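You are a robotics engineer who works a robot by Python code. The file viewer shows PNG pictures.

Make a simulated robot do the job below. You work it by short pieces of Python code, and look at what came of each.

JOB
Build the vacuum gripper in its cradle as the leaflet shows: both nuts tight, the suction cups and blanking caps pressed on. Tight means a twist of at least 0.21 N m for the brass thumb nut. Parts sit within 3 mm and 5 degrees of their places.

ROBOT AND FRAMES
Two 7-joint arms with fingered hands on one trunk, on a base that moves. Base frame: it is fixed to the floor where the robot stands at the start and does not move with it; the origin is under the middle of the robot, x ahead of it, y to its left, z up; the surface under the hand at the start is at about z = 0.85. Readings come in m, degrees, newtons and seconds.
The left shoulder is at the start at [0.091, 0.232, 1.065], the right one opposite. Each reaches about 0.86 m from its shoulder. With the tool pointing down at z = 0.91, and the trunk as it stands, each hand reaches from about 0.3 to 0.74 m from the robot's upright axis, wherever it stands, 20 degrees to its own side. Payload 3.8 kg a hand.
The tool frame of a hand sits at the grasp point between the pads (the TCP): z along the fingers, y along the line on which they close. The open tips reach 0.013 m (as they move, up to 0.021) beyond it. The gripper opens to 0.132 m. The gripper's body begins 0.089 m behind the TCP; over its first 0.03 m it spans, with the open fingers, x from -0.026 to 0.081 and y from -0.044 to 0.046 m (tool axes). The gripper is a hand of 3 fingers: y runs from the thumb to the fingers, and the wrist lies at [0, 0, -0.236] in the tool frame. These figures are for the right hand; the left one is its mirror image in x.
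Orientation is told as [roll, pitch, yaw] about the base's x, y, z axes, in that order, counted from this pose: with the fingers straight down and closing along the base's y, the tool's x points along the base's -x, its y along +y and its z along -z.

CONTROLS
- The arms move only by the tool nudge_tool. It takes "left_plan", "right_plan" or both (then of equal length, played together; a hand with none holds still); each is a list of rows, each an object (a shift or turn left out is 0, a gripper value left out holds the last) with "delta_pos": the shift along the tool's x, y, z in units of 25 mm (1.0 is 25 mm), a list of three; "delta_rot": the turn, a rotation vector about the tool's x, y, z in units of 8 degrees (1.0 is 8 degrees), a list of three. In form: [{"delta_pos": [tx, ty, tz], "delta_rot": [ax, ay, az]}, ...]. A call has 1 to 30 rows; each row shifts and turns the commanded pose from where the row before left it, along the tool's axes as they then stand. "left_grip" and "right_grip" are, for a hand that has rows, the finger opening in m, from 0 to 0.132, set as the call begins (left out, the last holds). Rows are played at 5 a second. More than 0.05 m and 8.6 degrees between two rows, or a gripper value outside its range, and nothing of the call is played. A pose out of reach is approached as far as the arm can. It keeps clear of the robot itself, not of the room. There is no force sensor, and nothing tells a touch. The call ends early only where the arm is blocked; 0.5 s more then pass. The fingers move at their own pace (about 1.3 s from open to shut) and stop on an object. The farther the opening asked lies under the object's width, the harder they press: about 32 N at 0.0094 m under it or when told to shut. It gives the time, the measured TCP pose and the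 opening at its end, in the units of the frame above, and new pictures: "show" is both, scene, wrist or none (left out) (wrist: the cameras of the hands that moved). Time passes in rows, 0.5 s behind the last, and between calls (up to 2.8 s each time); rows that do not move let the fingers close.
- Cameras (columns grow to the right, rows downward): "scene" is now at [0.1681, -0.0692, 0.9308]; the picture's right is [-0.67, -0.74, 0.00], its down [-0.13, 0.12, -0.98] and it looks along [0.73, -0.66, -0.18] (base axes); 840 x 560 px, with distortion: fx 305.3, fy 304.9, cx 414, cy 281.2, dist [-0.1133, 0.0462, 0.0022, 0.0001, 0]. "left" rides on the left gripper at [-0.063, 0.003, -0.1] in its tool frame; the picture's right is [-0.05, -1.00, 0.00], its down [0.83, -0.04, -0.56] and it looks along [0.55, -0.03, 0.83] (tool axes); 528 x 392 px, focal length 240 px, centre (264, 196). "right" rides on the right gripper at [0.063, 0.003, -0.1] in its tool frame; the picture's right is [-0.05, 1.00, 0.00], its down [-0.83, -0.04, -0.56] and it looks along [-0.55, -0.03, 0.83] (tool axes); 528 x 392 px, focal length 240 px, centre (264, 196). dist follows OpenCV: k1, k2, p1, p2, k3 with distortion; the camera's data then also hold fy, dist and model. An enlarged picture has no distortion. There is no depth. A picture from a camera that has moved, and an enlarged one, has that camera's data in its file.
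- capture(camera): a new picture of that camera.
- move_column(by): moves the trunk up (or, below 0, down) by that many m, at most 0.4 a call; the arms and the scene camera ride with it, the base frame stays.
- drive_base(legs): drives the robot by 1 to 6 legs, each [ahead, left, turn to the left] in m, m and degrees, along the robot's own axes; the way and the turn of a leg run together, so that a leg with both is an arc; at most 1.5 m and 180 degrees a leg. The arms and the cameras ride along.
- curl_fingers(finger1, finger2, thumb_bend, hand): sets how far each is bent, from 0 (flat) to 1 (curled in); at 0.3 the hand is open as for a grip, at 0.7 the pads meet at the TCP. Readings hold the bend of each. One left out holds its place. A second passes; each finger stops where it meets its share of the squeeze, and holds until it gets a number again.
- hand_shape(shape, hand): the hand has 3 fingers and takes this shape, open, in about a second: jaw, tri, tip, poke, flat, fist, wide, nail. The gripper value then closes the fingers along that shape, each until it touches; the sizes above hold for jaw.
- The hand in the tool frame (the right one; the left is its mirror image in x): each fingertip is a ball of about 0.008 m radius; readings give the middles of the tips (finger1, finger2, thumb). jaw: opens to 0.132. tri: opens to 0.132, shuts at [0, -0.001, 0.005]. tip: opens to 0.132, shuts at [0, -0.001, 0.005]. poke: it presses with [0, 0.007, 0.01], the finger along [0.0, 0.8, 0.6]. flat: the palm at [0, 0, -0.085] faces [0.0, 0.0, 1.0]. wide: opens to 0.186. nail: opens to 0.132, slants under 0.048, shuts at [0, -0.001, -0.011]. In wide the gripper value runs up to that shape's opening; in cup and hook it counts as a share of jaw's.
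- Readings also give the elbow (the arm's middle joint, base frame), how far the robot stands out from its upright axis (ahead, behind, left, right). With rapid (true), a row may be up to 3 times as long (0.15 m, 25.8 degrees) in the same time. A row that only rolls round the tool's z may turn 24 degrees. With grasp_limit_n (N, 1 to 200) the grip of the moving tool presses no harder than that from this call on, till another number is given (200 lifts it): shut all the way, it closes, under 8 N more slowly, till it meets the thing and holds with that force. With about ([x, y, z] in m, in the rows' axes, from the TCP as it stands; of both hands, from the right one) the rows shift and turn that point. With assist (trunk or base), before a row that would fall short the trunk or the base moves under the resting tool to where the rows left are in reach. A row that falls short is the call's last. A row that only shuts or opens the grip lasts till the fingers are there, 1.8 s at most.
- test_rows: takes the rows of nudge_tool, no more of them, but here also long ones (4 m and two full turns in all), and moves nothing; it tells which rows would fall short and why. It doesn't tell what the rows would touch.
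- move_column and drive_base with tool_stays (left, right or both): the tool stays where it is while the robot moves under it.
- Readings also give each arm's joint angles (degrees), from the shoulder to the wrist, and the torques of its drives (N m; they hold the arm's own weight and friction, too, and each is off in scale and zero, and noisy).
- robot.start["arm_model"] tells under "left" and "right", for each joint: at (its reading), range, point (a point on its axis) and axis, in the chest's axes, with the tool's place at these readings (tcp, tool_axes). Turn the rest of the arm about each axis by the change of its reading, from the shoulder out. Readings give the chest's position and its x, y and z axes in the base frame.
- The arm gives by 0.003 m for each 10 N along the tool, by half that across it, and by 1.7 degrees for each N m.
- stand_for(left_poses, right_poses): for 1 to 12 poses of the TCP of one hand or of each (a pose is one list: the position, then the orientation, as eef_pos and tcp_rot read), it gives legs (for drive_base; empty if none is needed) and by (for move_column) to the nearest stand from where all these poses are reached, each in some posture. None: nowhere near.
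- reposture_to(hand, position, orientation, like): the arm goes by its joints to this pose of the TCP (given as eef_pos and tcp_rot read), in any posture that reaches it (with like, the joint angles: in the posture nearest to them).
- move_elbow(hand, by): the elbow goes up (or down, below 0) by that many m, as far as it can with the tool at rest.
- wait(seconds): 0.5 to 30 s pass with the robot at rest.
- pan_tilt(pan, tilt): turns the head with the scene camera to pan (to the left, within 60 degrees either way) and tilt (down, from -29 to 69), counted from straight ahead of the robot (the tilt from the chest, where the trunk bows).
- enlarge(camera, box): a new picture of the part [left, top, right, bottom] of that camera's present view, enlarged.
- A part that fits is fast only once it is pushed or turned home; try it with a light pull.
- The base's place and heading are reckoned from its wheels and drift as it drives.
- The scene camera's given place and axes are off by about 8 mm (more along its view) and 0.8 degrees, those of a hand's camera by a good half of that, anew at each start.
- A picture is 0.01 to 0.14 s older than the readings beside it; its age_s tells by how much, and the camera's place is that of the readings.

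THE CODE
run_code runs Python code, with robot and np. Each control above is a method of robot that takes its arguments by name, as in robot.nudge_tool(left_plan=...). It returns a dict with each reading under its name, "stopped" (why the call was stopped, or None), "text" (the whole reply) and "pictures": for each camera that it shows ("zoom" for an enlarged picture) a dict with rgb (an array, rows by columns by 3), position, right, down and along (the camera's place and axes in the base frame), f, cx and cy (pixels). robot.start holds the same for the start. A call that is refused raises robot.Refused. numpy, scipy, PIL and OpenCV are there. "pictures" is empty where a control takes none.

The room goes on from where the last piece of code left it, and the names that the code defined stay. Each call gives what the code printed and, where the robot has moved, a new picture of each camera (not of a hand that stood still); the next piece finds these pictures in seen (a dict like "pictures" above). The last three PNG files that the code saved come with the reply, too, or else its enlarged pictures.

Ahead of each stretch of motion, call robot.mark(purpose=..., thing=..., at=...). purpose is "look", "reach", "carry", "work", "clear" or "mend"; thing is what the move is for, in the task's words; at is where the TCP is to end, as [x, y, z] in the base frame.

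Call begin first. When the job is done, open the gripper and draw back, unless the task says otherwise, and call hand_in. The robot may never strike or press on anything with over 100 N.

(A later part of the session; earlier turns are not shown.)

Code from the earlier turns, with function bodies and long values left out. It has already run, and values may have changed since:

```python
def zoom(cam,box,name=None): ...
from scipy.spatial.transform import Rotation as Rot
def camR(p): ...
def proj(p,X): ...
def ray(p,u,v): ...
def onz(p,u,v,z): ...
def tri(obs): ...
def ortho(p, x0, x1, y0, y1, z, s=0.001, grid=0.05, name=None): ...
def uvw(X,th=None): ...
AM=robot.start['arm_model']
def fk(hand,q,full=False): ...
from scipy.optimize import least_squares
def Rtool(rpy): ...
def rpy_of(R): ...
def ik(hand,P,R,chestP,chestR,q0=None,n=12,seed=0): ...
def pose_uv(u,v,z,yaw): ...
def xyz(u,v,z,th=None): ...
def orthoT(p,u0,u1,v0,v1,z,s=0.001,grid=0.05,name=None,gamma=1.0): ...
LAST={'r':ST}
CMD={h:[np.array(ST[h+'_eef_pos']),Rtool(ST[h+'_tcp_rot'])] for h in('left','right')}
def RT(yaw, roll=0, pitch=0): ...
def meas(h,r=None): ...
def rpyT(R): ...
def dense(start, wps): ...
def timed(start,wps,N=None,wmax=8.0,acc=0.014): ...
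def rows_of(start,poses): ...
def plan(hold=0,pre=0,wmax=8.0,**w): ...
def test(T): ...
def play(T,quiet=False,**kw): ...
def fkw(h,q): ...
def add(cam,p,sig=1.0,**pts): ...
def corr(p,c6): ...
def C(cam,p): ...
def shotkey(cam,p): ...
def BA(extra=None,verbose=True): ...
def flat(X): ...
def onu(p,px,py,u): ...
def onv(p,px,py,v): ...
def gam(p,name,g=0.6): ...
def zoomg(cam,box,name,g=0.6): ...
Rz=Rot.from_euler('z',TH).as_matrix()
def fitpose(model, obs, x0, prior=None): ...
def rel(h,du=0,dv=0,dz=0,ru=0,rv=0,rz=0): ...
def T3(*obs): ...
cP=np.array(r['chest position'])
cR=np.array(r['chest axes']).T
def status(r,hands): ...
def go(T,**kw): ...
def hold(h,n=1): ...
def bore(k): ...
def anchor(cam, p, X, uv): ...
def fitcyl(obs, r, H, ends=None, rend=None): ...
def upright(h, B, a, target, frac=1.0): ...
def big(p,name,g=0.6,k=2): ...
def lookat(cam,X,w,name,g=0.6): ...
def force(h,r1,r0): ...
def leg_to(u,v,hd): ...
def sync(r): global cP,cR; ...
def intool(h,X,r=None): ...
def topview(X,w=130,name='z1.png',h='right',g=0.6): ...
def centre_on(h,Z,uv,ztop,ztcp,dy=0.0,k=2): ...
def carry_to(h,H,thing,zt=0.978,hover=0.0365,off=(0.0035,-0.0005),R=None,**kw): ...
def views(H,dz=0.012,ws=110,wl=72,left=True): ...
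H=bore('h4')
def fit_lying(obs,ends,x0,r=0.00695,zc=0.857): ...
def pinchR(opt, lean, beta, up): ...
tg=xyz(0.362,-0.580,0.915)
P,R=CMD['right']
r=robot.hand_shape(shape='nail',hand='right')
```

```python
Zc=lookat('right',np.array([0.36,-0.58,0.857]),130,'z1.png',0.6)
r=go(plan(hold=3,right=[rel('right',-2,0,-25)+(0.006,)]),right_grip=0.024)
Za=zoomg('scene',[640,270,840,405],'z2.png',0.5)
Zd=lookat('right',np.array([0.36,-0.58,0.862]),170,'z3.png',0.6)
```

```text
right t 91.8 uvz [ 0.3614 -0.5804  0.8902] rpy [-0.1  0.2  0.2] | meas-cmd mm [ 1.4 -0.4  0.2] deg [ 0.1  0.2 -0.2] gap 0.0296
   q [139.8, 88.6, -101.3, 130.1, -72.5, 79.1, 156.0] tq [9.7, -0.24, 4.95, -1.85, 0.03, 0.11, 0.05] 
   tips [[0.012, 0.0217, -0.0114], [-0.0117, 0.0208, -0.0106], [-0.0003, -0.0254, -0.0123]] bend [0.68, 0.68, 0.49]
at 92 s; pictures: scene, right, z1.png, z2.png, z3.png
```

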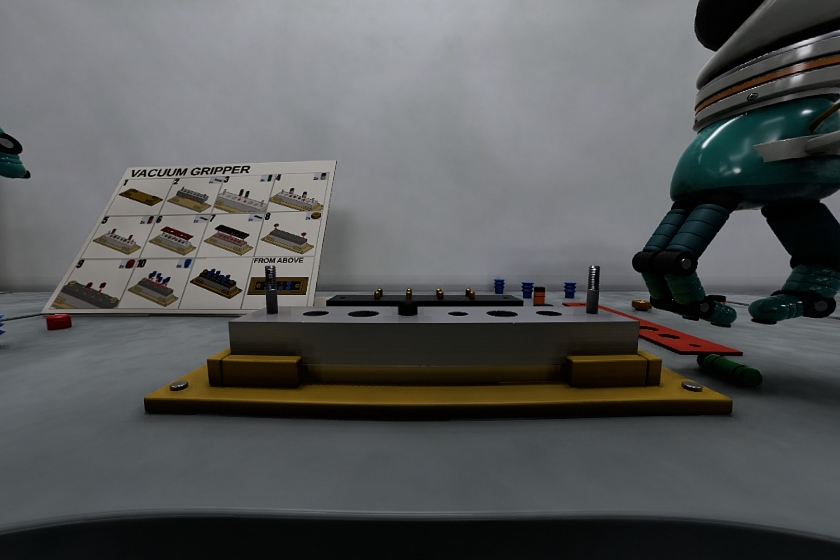

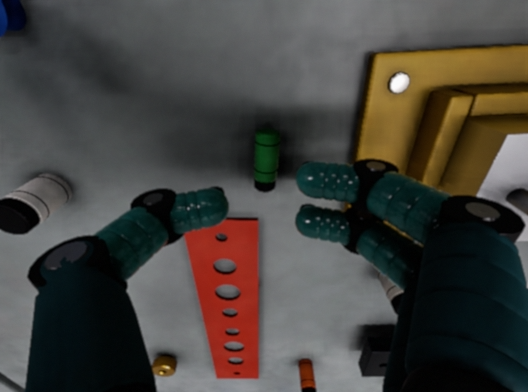

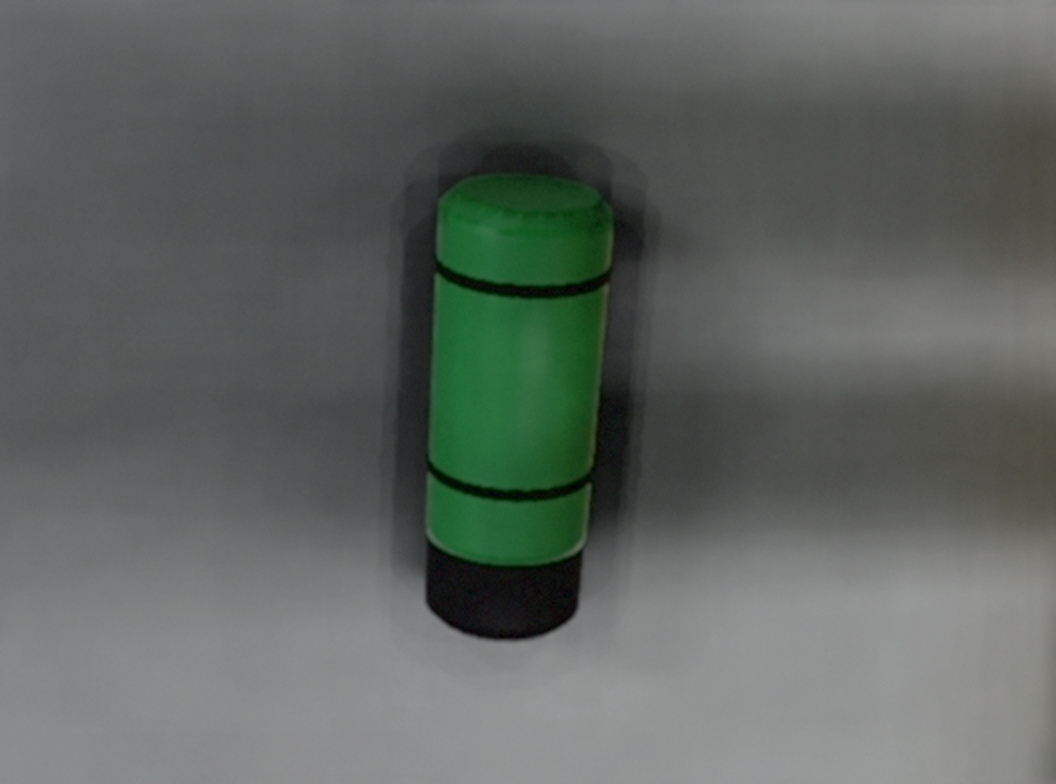

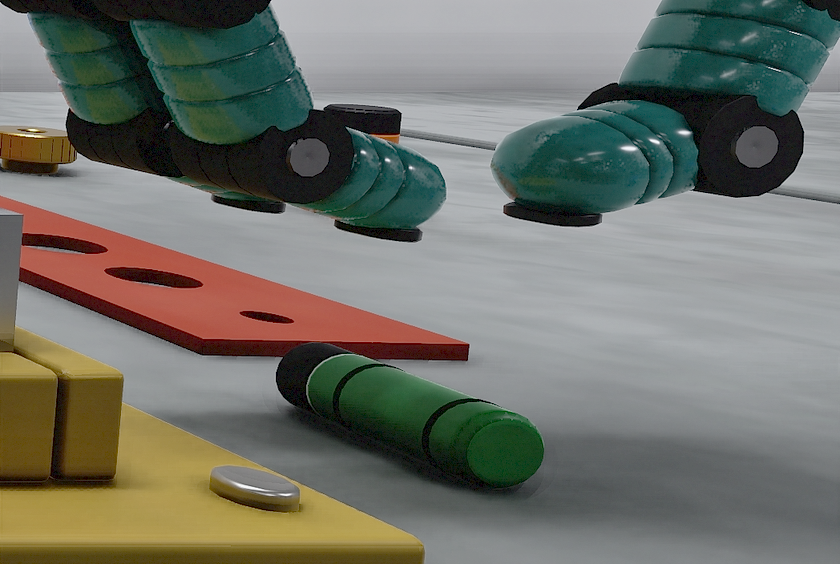

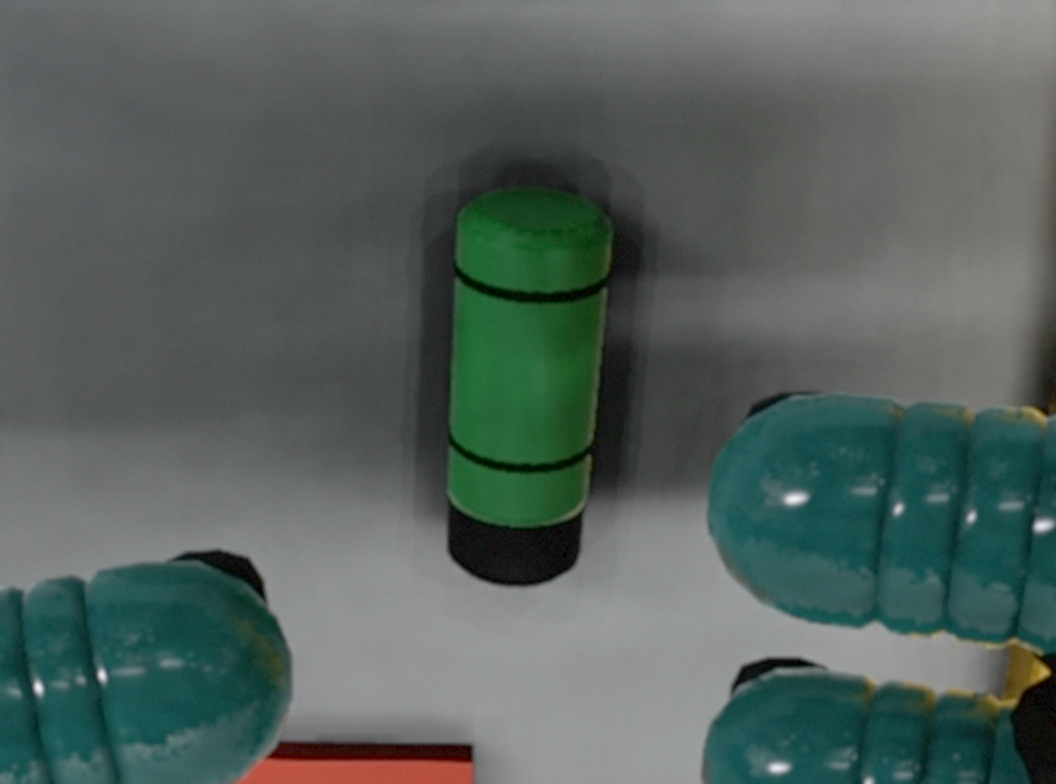

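```python
pr=C('right',Zd)
xl0=fit_lying([(pr,np.array([(457,240),(451,370),(447,490),(610,245),(599,380),(588,490)])/2)],[(pr,(535/2,210/2),0.0)],[0.343,-0.58,0.0])
def Rzx(z,x):
    z=np.array(z,float);z/=np.linalg.norm(z);x=np.array(x,float);x-=z*(x@z);x/=np.linalg.norm(x); return Rz@np.array([x,np.cross(z,x),z]).T
qn=np.array(r['right_joint angles']); q0=qn.copy(); q0[6]-=180
for ang in(36,):
    a_=np.radians(ang); t_=np.radians(3)
    R2=Rzx([-np.sin(a_)*np.cos(t_),np.cos(a_)*np.cos(t_),-np.sin(t_)],[0,0,1]); P2_=xyz(H[0],H[1],0.925)
    print(np.degrees(Rot.from_matrix(RT(180).T@R2).as_rotvec()))
    q=q0
    for t in np.linspace(0,1,6):
        Pt=xyz(0.365,-0.58,0.97)*(1-t)+xyz(H[0],H[1],0.97)*t; Rt=RT(180)@Rot.from_rotvec(Rot.from_matrix(RT(180).T@R2).as_rotvec()*t).as_matrix()
        e,q=ik('right',Pt,Rt,cP,cR,q0=q)[0]; print(round(e,2),q.round(0),uvw(fkw('right',q)[2][3]).round(2),uvw(fkw('right',q)[2][5]).round(2))
    e,q=ik('right',P2_,R2,cP,cR,q0=q)[0]; print(round(e,2),q.round(0),uvw(fkw('right',q)[2][3]).round(2),uvw(fkw('right',q)[2][5]).round(2))
P=CMD['right'][0]
poses=[(P,RT(90)),(P,RT(179)),(xyz(0.365,-0.58,0.851),RT(179)),(xyz(0.365,-0.58,0.97),RT(179)),(xyz(H[0]+0.02,H[1],0.97),R2),(P2_,R2)]
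print(robot.test_rows(right_plan=rows_of(CMD['right'],poses))['text'])
```

```text
[ 0.3441 -0.5787] -5.885255786217177 [0.08 0.22 0.2  0.1  0.25 0.19 0.02 0.03 0.  ]
[ 91.9426  46.8471 -96.8872]
0.0 [129.  88. -74. 124. -65.  96. -23.] [ 0.22 -0.84  1.16] [ 0.37 -0.58  1.21]
0.0 [107.  95. -51. 129. -63.  79. -45.] [ 0.19 -0.87  1.13] [ 0.34 -0.62  1.19]
0.0 [ 79.  96. -29. 129. -55.  62. -75.] [ 0.17 -0.88  1.1 ] [ 0.35 -0.65  1.15]
0.0 [  63.   81.  -16.  124.  -50.   61. -103.] [ 0.2  -0.87  1.  ] [ 0.38 -0.66  1.09]
0.0 [  62.   55.  -12.  113.  -50.   75. -125.] [ 0.24 -0.8   0.89] [ 0.44 -0.63  1.03]
0.0 [  68.   36.  -14.   96.  -47.   90. -149.] [ 0.28 -0.71  0.85] [ 0.5  -0.56  0.98]
0.0 [  64.   35.  -16.   94.  -50.   92. -155.] [ 0.26 -0.71  0.83] [ 0.5  -0.56  0.94]
every row is in reach
right fingertips at the last pose, as now bent (base frame): [[0.241, -0.477, 0.938], [0.241, -0.478, 0.914], [0.197, -0.492, 0.926]]
at 92 s; pictures: scene
```

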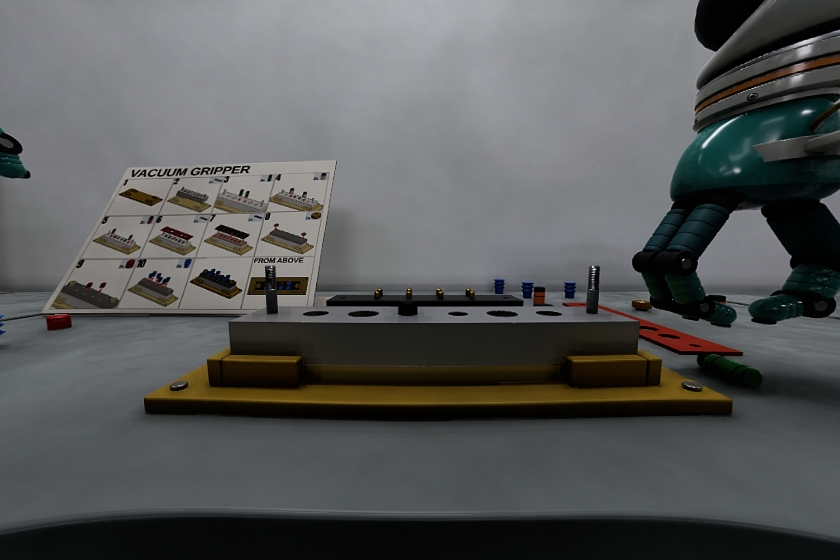

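```python
def ik_elbow(hand,P,R,ez,q0):
    rng=np.array(AM[hand]['range'])
    def f(q):
        p,T_,pts=fkw(hand,q); return np.r_[(p-P)*100,Rot.from_matrix(T_@R.T).as_rotvec()*30,(pts[3][2]-ez)*10]
    o=least_squares(f,np.clip(q0,rng[:,0]+1,rng[:,1]-1),bounds=(rng[:,0],rng[:,1]),x_scale=30); return np.linalg.norm(o.fun),o.x
qq=q.copy()
for ez in(0.88,0.95,1.0,1.05,1.1,1.15):
    e,qq=ik_elbow('right',P2_,R2,ez,qq); print(ez,round(e,2),qq.round(0),uvw(fkw('right',qq)[2][3]).round(2))
```

```text
0.88 0.0 [  70.   47.  -32.   94.  -36.   82. -165.] [ 0.28 -0.75  0.88]
0.95 0.37 [  75.   53.  -42.   94.  -28.   78. -172.] [ 0.29 -0.77  0.91]
1.0 0.86 [  75.   53.  -42.   95.  -28.   77. -172.] [ 0.29 -0.77  0.91]
1.05 1.36 [  75.   53.  -43.   95.  -28.   77. -172.] [ 0.29 -0.77  0.92]
1.1 1.85 [  75.   54.  -43.   95.  -28.   77. -172.] [ 0.29 -0.77  0.92]
1.15 2.35 [  76.   54.  -43.   95.  -28.   77. -172.] [ 0.29 -0.77  0.92]
at 92 s; pictures: none, as the robot has not moved
```

```python
def Rlevel(ang,tilt=3):
    a_=np.radians(ang); t_=np.radians(tilt); return Rzx([np.sin(a_)*np.cos(t_),np.cos(a_)*np.cos(t_),-np.sin(t_)],[0,0,1])
R2=Rlevel(35)
poses=[(P,RT(90)),(P,RT(179)),(xyz(0.365,-0.58,0.851),RT(179)),(xyz(0.365,-0.58,0.97),RT(179)),(xyz(H[0]+0.05,H[1],0.97),R2),(P2_,R2)]
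print(robot.test_rows(right_plan=rows_of(CMD['right'],poses))['text'])
cP0,cR0=cP.copy(),cR.copy()
for dz,du in((0,0),(0.05,0),(0,-0.05),(0.1,-0.02)):
    cP=cP0+xyz(du,0,dz); print('chest',dz,du)
    qq=np.array([40,90,-10,135,-50,40,-90.])
    for ez in(0.9,1.0,1.1):
        e,qq=ik_elbow('right',P2_,R2,ez,qq); print('  ',ez,round(e,2),qq.round(0),uvw(fkw('right',qq)[2][3]).round(2))
cP=cP0
print('stand on bench'); R3=Rlevel(90,10); P3_=xyz(0.55,-0.565,0.872); qq=np.array([60,90,-10,125,50,60,-60.])
for ez in(0.9,1.0,1.1):
    for q00 in([60,90,-10,125,-120,60,-30.],[100,90,-80,125,-100,60,-30.]):
        e,qq=ik_elbow('right',P3_,R3,ez,np.array(q00)); print('  ',ez,round(e,2),qq.round(0),uvw(fkw('right',qq)[2][3]).round(2))
```

```text
right hand would fall short: row 5, 6 (row 5: joint 4 at its end (1 is at the shoulder); short by 0.124 m and 58.0 degrees; the last pose is in reach with the trunk moved by 0.05 m; with assist the robot looks for a place from which the rows are in reach)
right fingertips at the last pose, as now bent (base frame): [[0.221, -0.496, 0.938], [0.22, -0.497, 0.914], [0.193, -0.46, 0.926]]
chest 0 0
   0.9 3.32 [  59.   74.  -56.  144.  -37.  -25. -172.] [ 0.2  -0.86  0.95]
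   1.0 3.32 [  60.   75.  -56.  144.  -37.  -25. -172.] [ 0.2  -0.86  0.95]
   1.1 3.61 [  60.   75.  -57.  144.  -36.  -25. -172.] [ 0.2  -0.86  0.95]
chest 0.05 0
   0.9 1.17 [  56.   72.  -63.  144.  -45.  -30. -172.] [ 0.19 -0.86  0.98]
   1.0 0.88 [  57.   72.  -64.  144.  -45.  -31. -172.] [ 0.19 -0.86  0.98]
   1.1 0.7 [ 119.   63. -137.  144.  -63.  -69. -139.] [ 0.32 -0.76  1.14]
chest 0 -0.05
   0.9 0.32 [  46.   60.  -31.  142. -164.   27.  -47.] [ 0.12 -0.84  0.87]
   1.0 1.29 [  47.   61.  -31.  142. -164.   26.  -46.] [ 0.12 -0.84  0.88]
   1.1 2.26 [  48.   62.  -32.  142. -164.   26.  -45.] [ 0.13 -0.84  0.88]
chest 0.1 -0.02
   0.9 0.0 [  28.   48.  -31.  135. -158.   15.  -75.] [ 0.06 -0.81  0.9 ]
   1.0 0.93 [  29.   50.  -32.  135. -164.   14.  -68.] [ 0.07 -0.82  0.91]
   1.1 1.92 [  29.   51.  -33.  135. -164.   14.  -67.] [ 0.07 -0.82  0.91]
stand on bench
   0.9 3.12 [  41.  -23.   29.  132. -164.   56. -129.] [ 0.09 -0.45  0.75]
   0.9 3.12 [  41.  -23.   29.  132. -164.   56. -129.] [ 0.09 -0.45  0.75]
   1.0 3.71 [  41.  -23.   29.  132. -164.   56. -129.] [ 0.1  -0.45  0.75]
   1.0 3.71 [  41.  -23.   29.  132. -164.   56. -129.] [ 0.1  -0.45  0.75]
   1.1 4.45 [  42.  -23.   29.  132. -164.   56. -129.] [ 0.1  -0.45  0.75]
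   1.1 4.45 [  42.  -23.   29.  132. -164.   56. -129.] [ 0.1  -0.45  0.75]
at 92 s; pictures: scene
```

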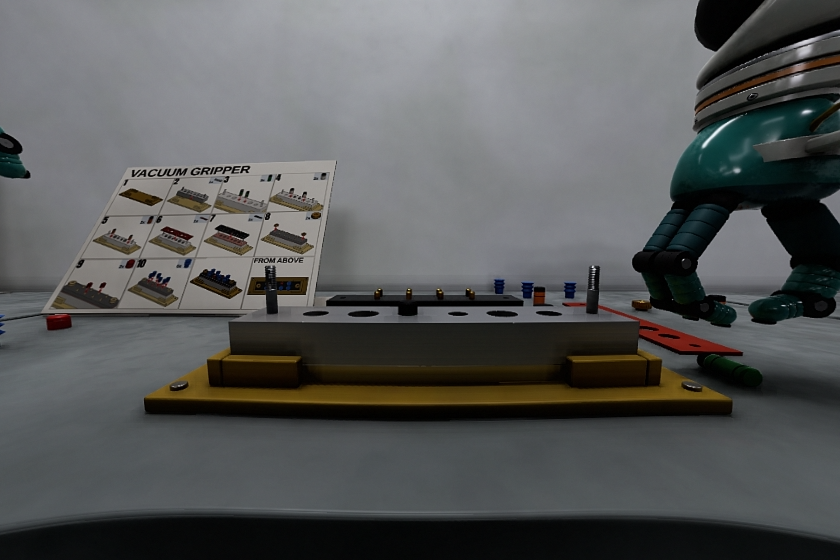

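```python
R2=Rlevel(-36,3)
qq=np.array([100,65,-75,94,0,70,160.])
for ez in(0.95,1.0,1.05,1.1,1.15,1.2):
    e,qq=ik_elbow('right',P2_,R2,ez,qq); print(ez,round(e,2),qq.round(0),uvw(fkw('right',qq)[2][3]).round(2))
# way: roll back to yaw 20 at height, then pitch over
for yaw in(0,30,54): print(yaw,np.degrees(Rot.from_matrix(RT(yaw).T@R2).as_rotvec()).round(0))
q=np.array([129,88,-74,124,-65,96,130.])
for t in np.linspace(0,1,6):
    Pt=xyz(0.40,-0.53,0.98)*(1-t)+xyz(H[0]+0.01,H[1],0.98)*t; Rt=RT(36)@Rot.from_rotvec(Rot.from_matrix(RT(36).T@R2).as_rotvec()*t).as_matrix()
    e,q=ik_elbow('right',Pt,Rt,1.15,q); print(round(e,2),q.round(0),uvw(fkw('right',q)[2][3]).round(2),uvw(fkw('right',q)[2][5]).round(2))
```

```text
0.95 0.37 [ 89.  62. -67.  95. -11.  72. 172.] [ 0.31 -0.78  0.99]
1.0 0.0 [ 93.  63. -72.  95.  -8.  72. 169.] [ 0.31 -0.78  1.  ]
1.05 0.0 [106.  64. -92.  95.   4.  71. 158.] [ 0.32 -0.77  1.05]
1.1 0.0 [ 121.   62. -113.   95.   17.   73.  145.] [ 0.33 -0.75  1.1 ]
1.15 0.0 [ 134.   54. -136.   94.   32.   80.  132.] [ 0.34 -0.7   1.15]
1.2 0.28 [ 140.   48. -147.   94.   40.   85.  125.] [ 0.35 -0.67  1.17]
0 [-41.  80.  43.]
30 [-63.  70.  66.]
54 [-80.  58.  84.]
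0.0 [124.  75. -66. 115. -68. 101. 125.] [ 0.28 -0.8   1.15] [ 0.4  -0.53  1.22]
0.0 [126.  69. -73. 101. -53. 102. 134.] [ 0.31 -0.77  1.15] [ 0.47 -0.52  1.2 ]
0.0 [128.  64. -84.  90. -37.  99. 140.] [ 0.32 -0.75  1.15] [ 0.52 -0.52  1.17]
0.0 [130.  62. -97.  85. -17.  94. 145.] [ 0.33 -0.73  1.15] [ 0.55 -0.54  1.11]
0.0 [ 131.   62. -110.   87.    3.   86.  147.] [ 0.33 -0.73  1.15] [ 0.55 -0.55  1.05]
0.0 [ 132.   62. -122.   95.   25.   77.  146.] [ 0.33 -0.74  1.15] [ 0.51 -0.56  0.99]
at 92 s; pictures: none, as the robot has not moved
```

```python
dcap=np.array([np.cos(xl0[2]),np.sin(xl0[2]),0]); yw=180+np.degrees(xl0[2])
c=np.array([xl0[0]-0.0016,xl0[1],0])+dcap*0.0213
P,R=CMD['right']; tg=xyz(c[0],c[1]-0.001,0.885)
robot.mark(purpose='mend',thing='toppled green cartridge',at=list(tg))
N=9; ss=(1-np.cos(np.pi*np.arange(1,N+1)/N))/2*0.45+0.55*np.arange(1,N+1)/N
y0=rpyT(R)[2]
T={'right':[(P,RT(y0+(yw-y0)*s)) for s in ss]}
T['right']+=timed(T['right'][-1],[(tg,RT(yw),0.006)])
print(np.diff(np.r_[0,ss])*(yw-y0))
if (np.diff(np.r_[0,ss])*(yw-y0)).max()>23.9:
    N=10; ss=(1-np.cos(np.pi*np.arange(1,N+1)/N))/2*0.45+0.55*np.arange(1,N+1)/N
    T={'right':[(P,RT(y0+(yw-y0)*s)) for s in ss]}; T['right']+=timed(T['right'][-1],[(tg,RT(yw),0.006)])
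r=go(T)
Zd=lookat('right',np.array([0.36,-0.58,0.862]),170,'z3.png',0.6)
```

```text
[13.0029 17.4432 21.0629 23.4254 24.246  23.4254 21.0629 17.4432 13.0029]
right t 94.6 uvz [ 0.365  -0.5817  0.8847] rpy [  0.1   0.2 174.1] | meas-cmd mm [ 1.2  0.2 -0.3] deg [-0.1  0.2  0. ] gap 0.024
   q [132.3, 88.9, -93.5, 129.9, -74.3, 81.0, -17.4] tq [9.37, 0.93, 4.91, -1.41, -0.11, 0.06, 0.07] 
   tips [[0.0126, 0.0201, -0.0108], [-0.0124, 0.02, -0.0108], [-0.0003, -0.021, -0.012]] bend [0.68, 0.68, 0.52]
at 95 s; pictures: scene, right, z3.png
```

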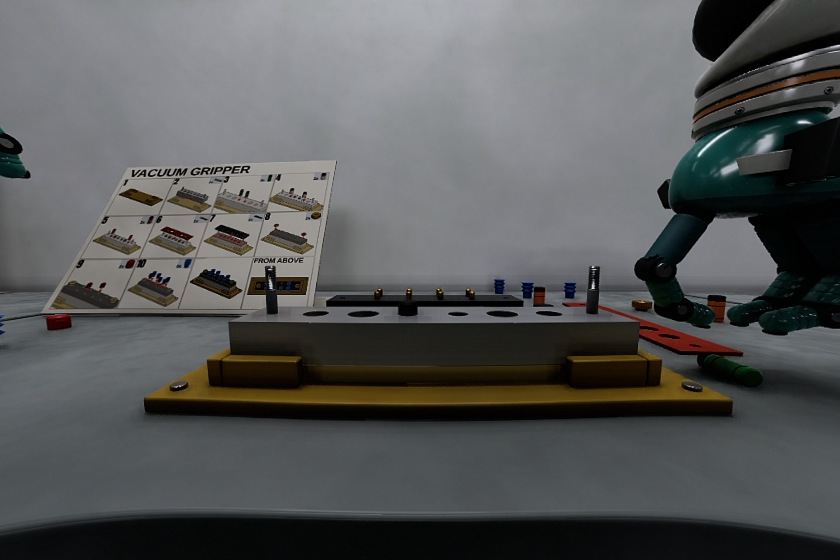

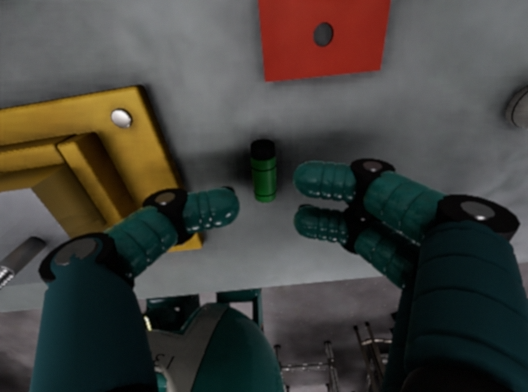

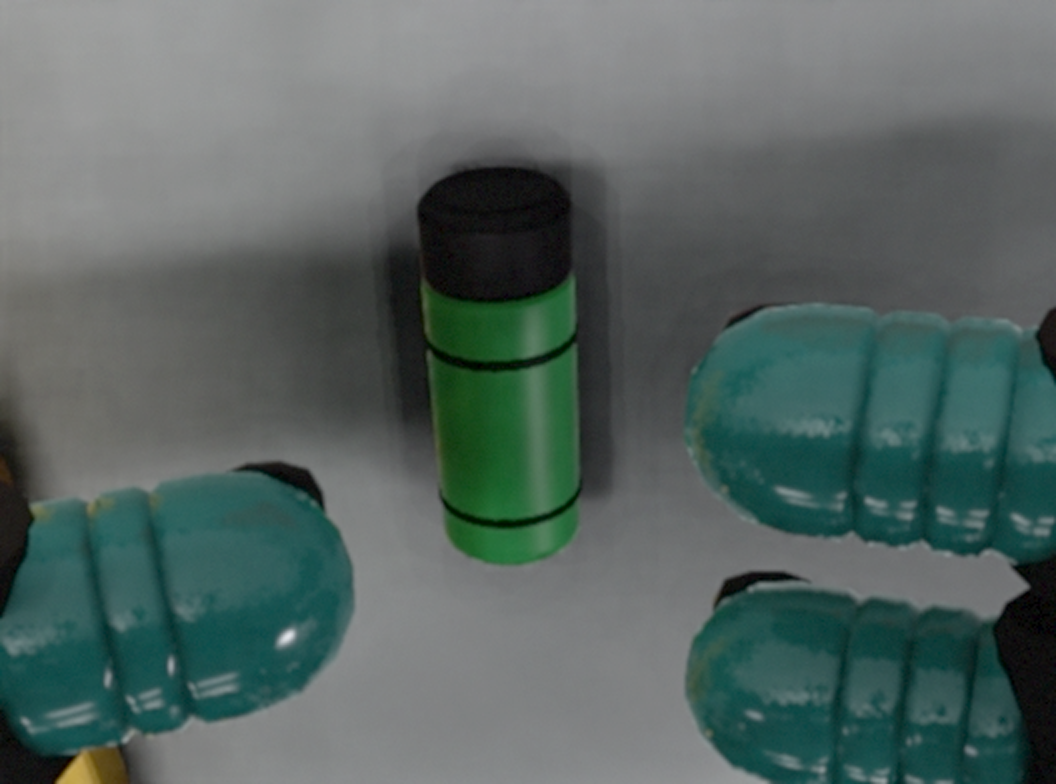

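```python
pr=C('right',Zd)
xl1=fit_lying([(pr,np.array([(424,300),(432,400),(442,510),(575,285),(579,400),(580,505)])/2)],[(pr,(495/2,191/2),0.036)],[0.343,-0.58,-0.1])
xm=(xl0+xl1)/2; dcap=np.array([np.cos(xl1[2]),np.sin(xl1[2]),0]); c=np.array([xm[0],xm[1],0])+dcap*0.0208
P,R=meas('right'); sh=(xyz(*c)-P)*[1,1,0]; print(c,uvw(sh)*1000)
Pg=CMD['right'][0]+sh; Pg[2]=0.8495; Rg=RT(180+np.degrees(xl1[2]))
r0=r
r=go(plan(right=[(Pg+[0,0,0.015],Rg,0.01,0.004),(Pg,Rg,0.004)])); print(force('right',r,r0))
Za=zoomg('scene',[660,305,810,405],'z2.png',0.5)
Zd=lookat('right',np.array([0.36,-0.58,0.858]),170,'z3.png',0.6)
```

```text
[ 0.3422 -0.5757] -6.238285368062912 [0.12 0.15 0.06 0.04 0.19 0.06 0.02 0.04 0.  ]
[ 0.3638 -0.5795  0.    ] [-1.1181  2.236  -0.    ]
right t 96.4 uvz [ 0.3643 -0.5802  0.8491] rpy [  0.1   0.3 174.1] | meas-cmd mm [ 1.7 -0.6 -0.4] deg [-0.1  0.3 -0.3] gap 0.024
   q [127.7, 87.4, -95.0, 131.4, -79.6, 76.9, -15.1] tq [9.42, 0.89, 4.94, -1.04, -0.09, 0.07, 0.1] 
   tips [[0.0126, 0.0201, -0.0108], [-0.0124, 0.02, -0.0108], [-0.0003, -0.021, -0.012]] bend [0.68, 0.68, 0.52]
[-0.3  0.1  0.1]
at 96 s; pictures: scene, right, z2.png, z3.png
```

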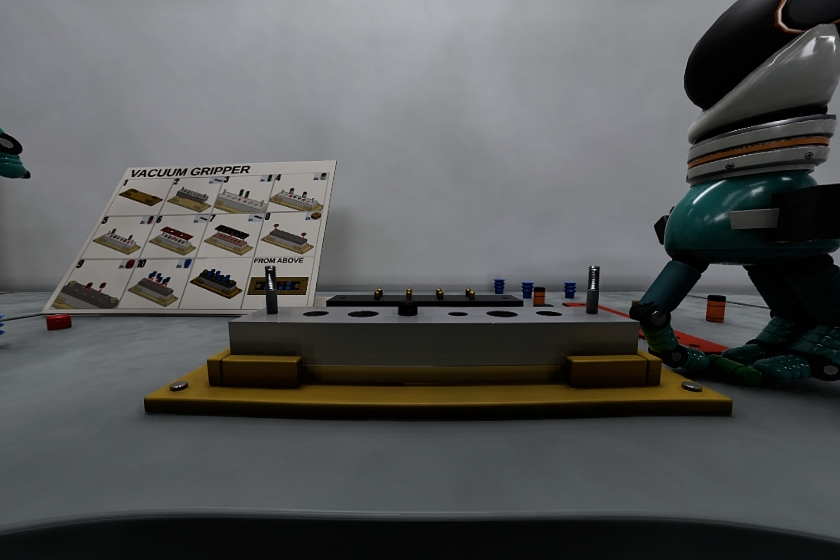

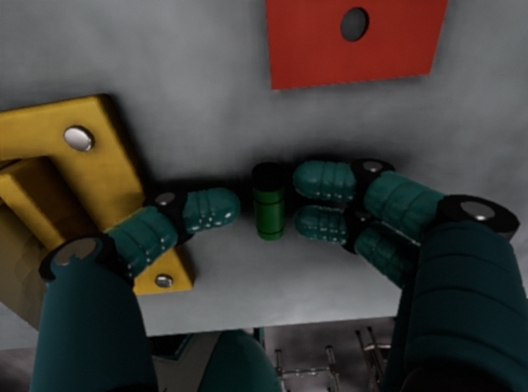

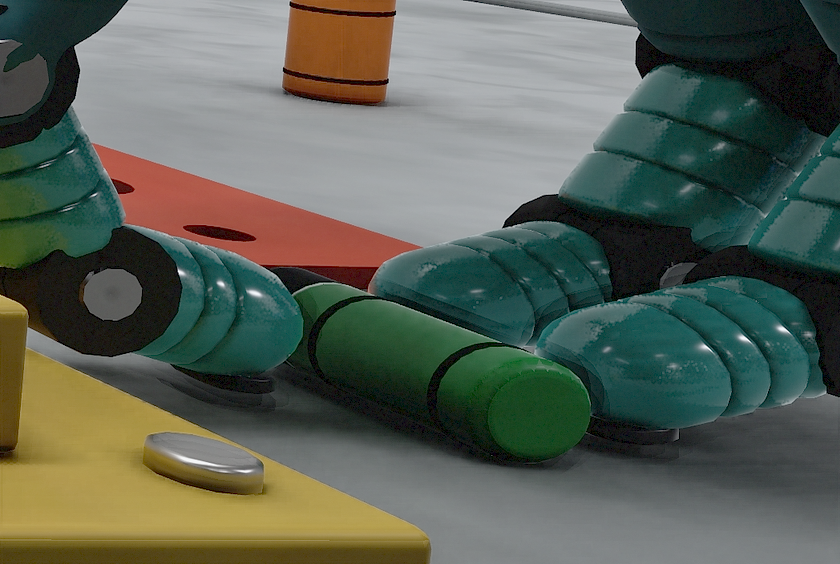

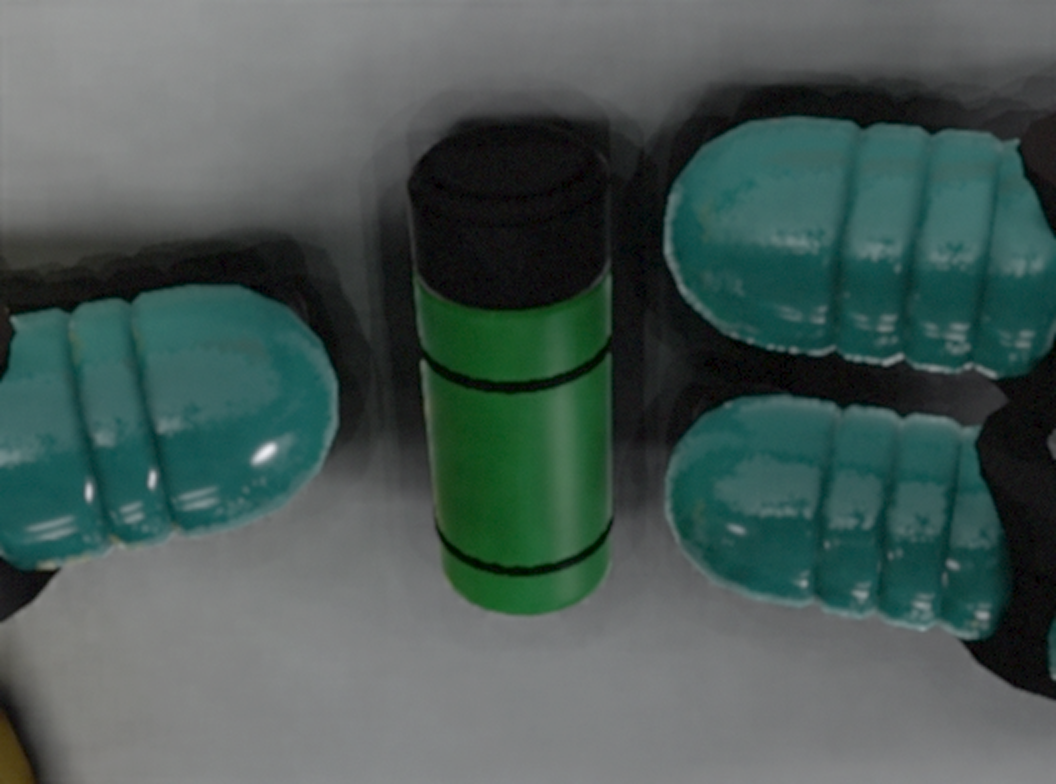

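```python
r=go(plan(right=[rel('right',0,0,-2.5)+(0.002,)]),quiet=True); print(force('right',r,r0),uvw(meas('right')[0]))
r=play(hold('right'),right_grip=0.0,grasp_limit_n=5)
Za=zoomg('scene',[660,305,810,405],'z1.png',0.5)
r=go(plan(right=[rel('right',0,0,10)+(0.005,)]))
Zb=zoomg('scene',[660,305,810,405],'z2.png',0.5)
Zd=zoom('right',[185,135,355,261]); big(Zd,'z3.png')
```

```text
[-0.3  0.1  0.1] [ 0.3639 -0.5795  0.8478]
right t 98.3 uvz [ 0.364  -0.5795  0.8479] rpy [  0.1   0.2 174. ] | meas-cmd mm [1.4 0.1 0.9] deg [-0.1  0.2 -0.2] gap 0.0106
   q [127.4, 87.3, -95.1, 131.4, -79.9, 76.7, -15.0] tq [9.34, 0.71, 4.95, -1.2, -0.05, 0.1, 0.06] 
   tips [[0.0117, 0.0121, -0.0111], [-0.0122, 0.0124, -0.0105], [-0.0006, -0.0151, -0.0116]] bend [0.73, 0.73, 0.56]
right t 99.2 uvz [ 0.3638 -0.5804  0.8576] rpy [  0.1   0.2 174. ] | meas-cmd mm [ 1.2 -0.7  0.6] deg [-0.1  0.2 -0.2] gap 0.0099
   q [128.4, 87.7, -94.1, 131.2, -78.4, 78.0, -15.4] tq [9.79, 1.21, 5.01, -1.59, 0.01, 0.15, -0.01] 
   tips [[0.0117, 0.0121, -0.0111], [-0.0122, 0.0124, -0.0105], [-0.0006, -0.0151, -0.0116]] bend [0.73, 0.73, 0.56]
at 99 s; pictures: scene, right, z1.png, z2.png, z3.png
```

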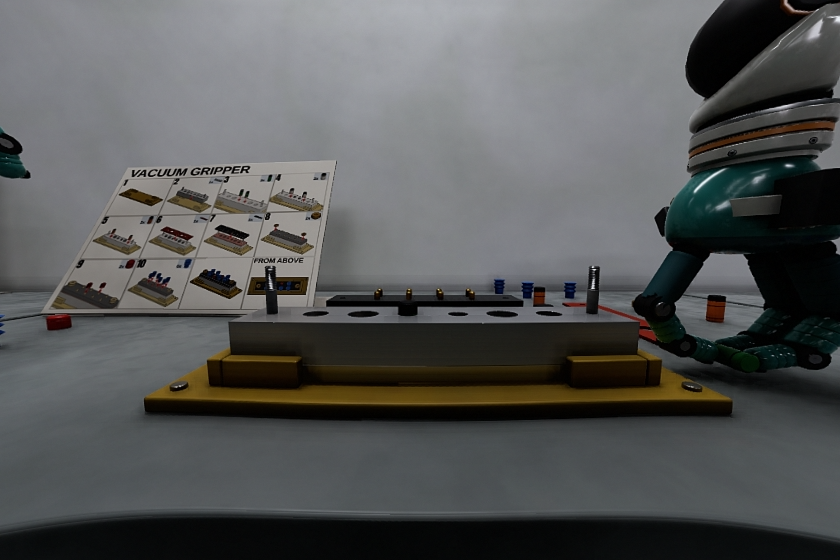

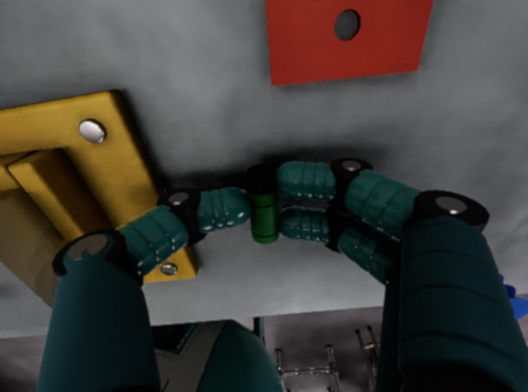

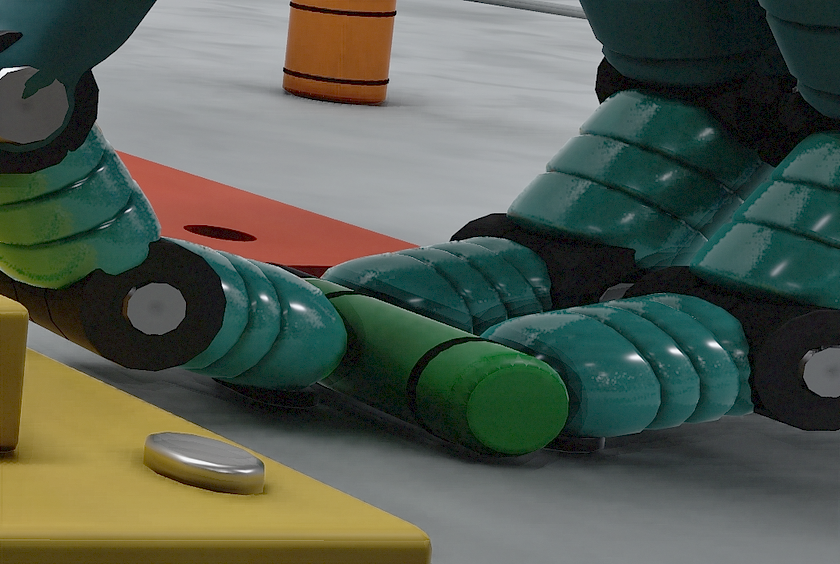

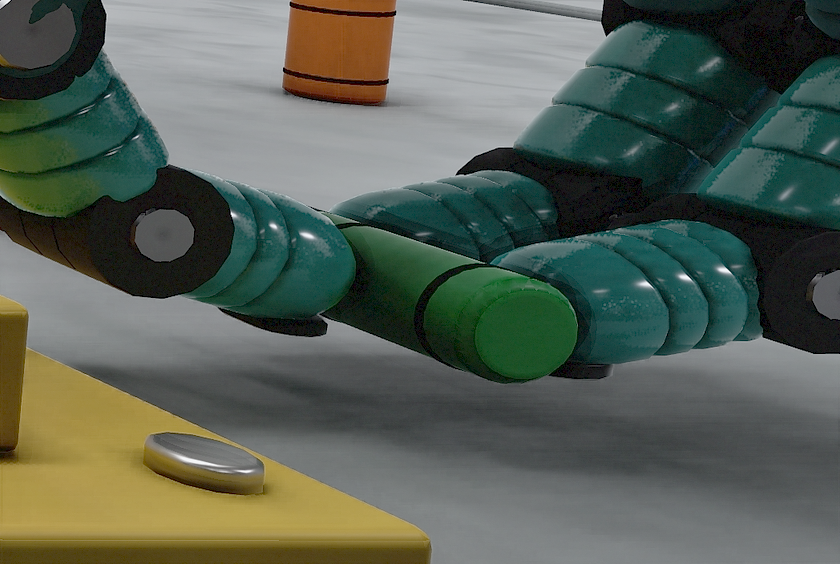

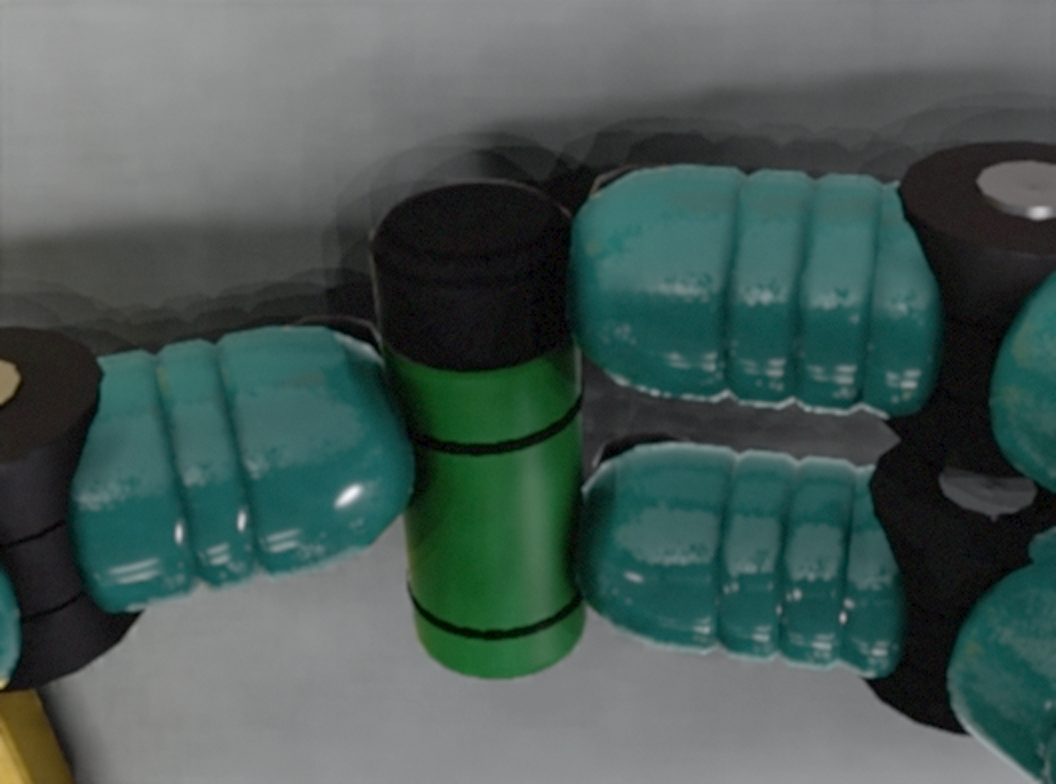

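```python
def rollrows(start,y1,y0=None,vmax=22):
    P,R=start; y0=rpyT(R)[2] if y0 is None else y0
    for N in range(1,40):
        k=np.arange(1,N+1)/N; ss=(1-np.cos(np.pi*k))/2*0.45+0.55*k
        if (np.diff(np.r_[0,ss])*abs(y1-y0)).max()<=vmax: break
    return [(P,R@Rot.from_rotvec([0,0,-np.radians((y1-y0)*s)]).as_matrix()) for s in ss]
ZdHold=Zd
t1=timed(CMD['right'],[(xyz(0.385,-0.575,0.925),CMD['right'][1],0.025)])
t2=rollrows(t1[-1],36)
R2=Rlevel(-36,3); Ra=t2[-1][1]; Rb=Ra@Rot.from_rotvec(Rot.from_matrix(Ra.T@R2).as_rotvec()*0.3).as_matrix()
tg=xyz(H[0]+0.012,H[1]-0.016,0.975)
t3=timed(t2[-1],[(xyz(0.41,-0.54,0.975),Rb,0.03,0.03),(tg,R2,0.03)],wmax=8.3)
print(len(t1),len(t2),len(t3))
robot.mark(purpose='mend',thing='toppled green cartridge',at=list(tg))
if len(t1+t2+t3)<=30: r=go({'right':t1+t2+t3})
else:
    r=go({'right':t1+t2},quiet=True); r=go({'right':t3})
print('elbow',uvw(r['right_elbow']))
Zd=zoom('right',[185,135,355,261]); big(Zd,'z3.png')
```

```text
5 8 18
right t 106.1 uvz [ 0.3782 -0.3876  0.9739] rpy [ -1.2  87.2 -55. ] | meas-cmd mm [ 2.4 -0.4 -1.1] deg [0.2 0.2 0. ] gap 0.0098
   q [121.2, 66.2, -105.7, 93.9, 14.2, 76.8, 154.8] tq [14.18, 3.37, 5.79, -0.81, 0.94, 0.47, -0.01] 
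   tips [[0.0117, 0.0121, -0.0111], [-0.0122, 0.0124, -0.0105], [-0.0006, -0.0151, -0.0116]] bend [0.73, 0.73, 0.56]
elbow [ 0.319  -0.7672  1.1089]
at 106 s; pictures: scene, right, z3.png
```

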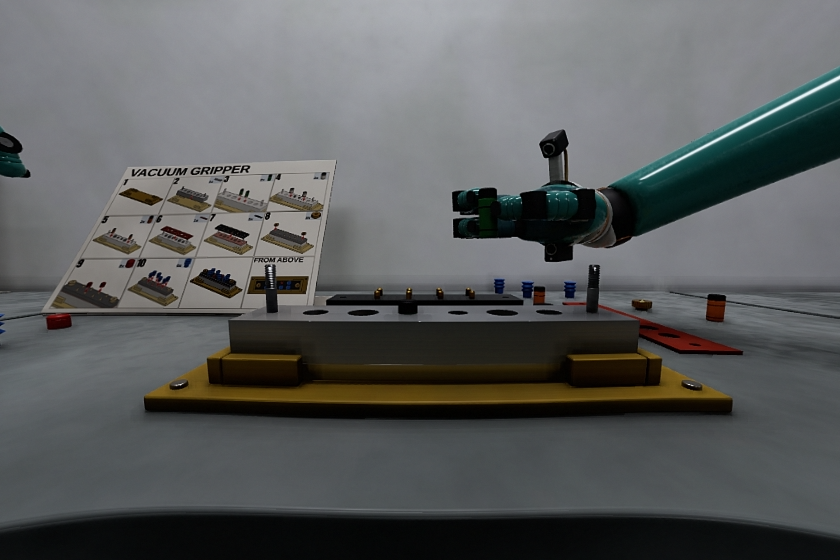

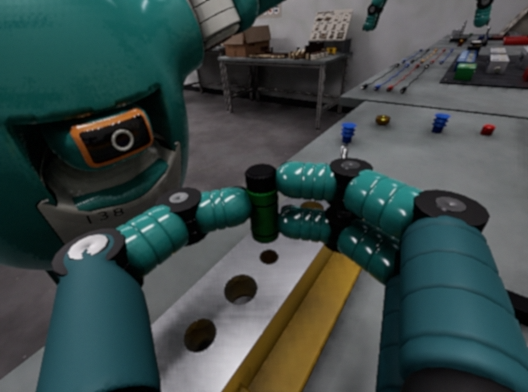

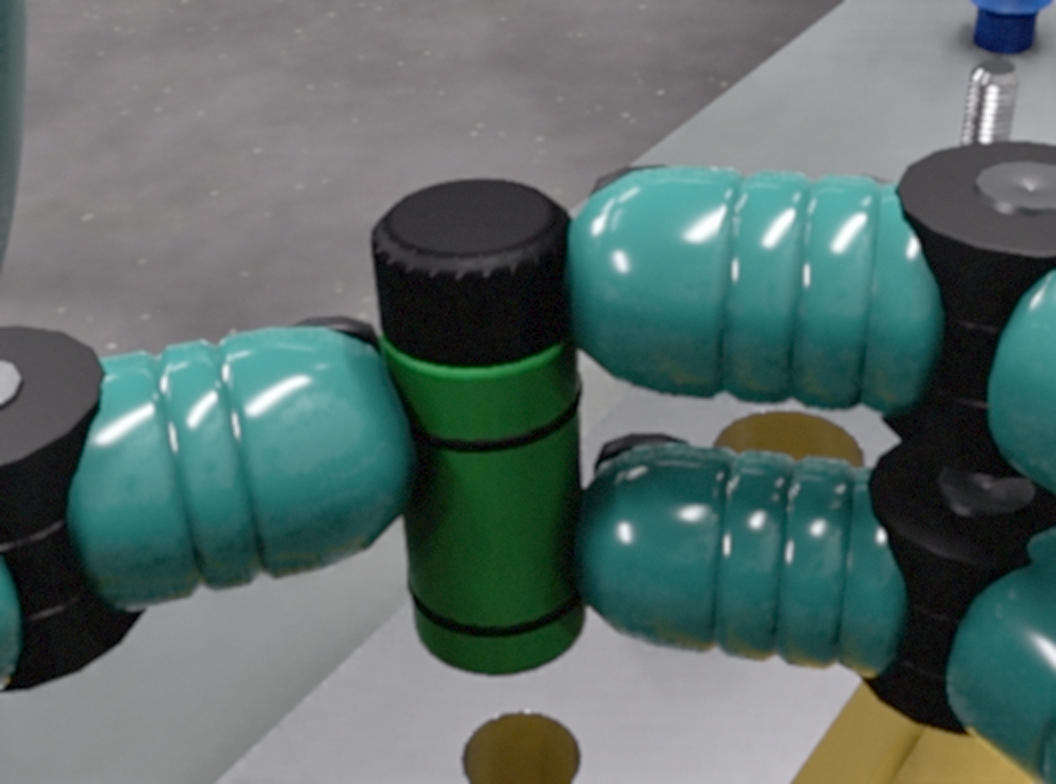

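```python
P,R=meas('right'); cc=uvw(P+R@np.array([0,-0.0013,-0.0095]))
Za=lookat('scene',cc,110,'z1.png',0.5); Zb=lookat('left',cc,72,'z2.png',0.5); Zs=zoomg('scene',[430,120,700,320],'z3.png',0.6)
print(cc)
```

```text
[ 0.3828 -0.396   0.9744]
at 106 s; pictures: z1.png, z2.png, z3.png
```

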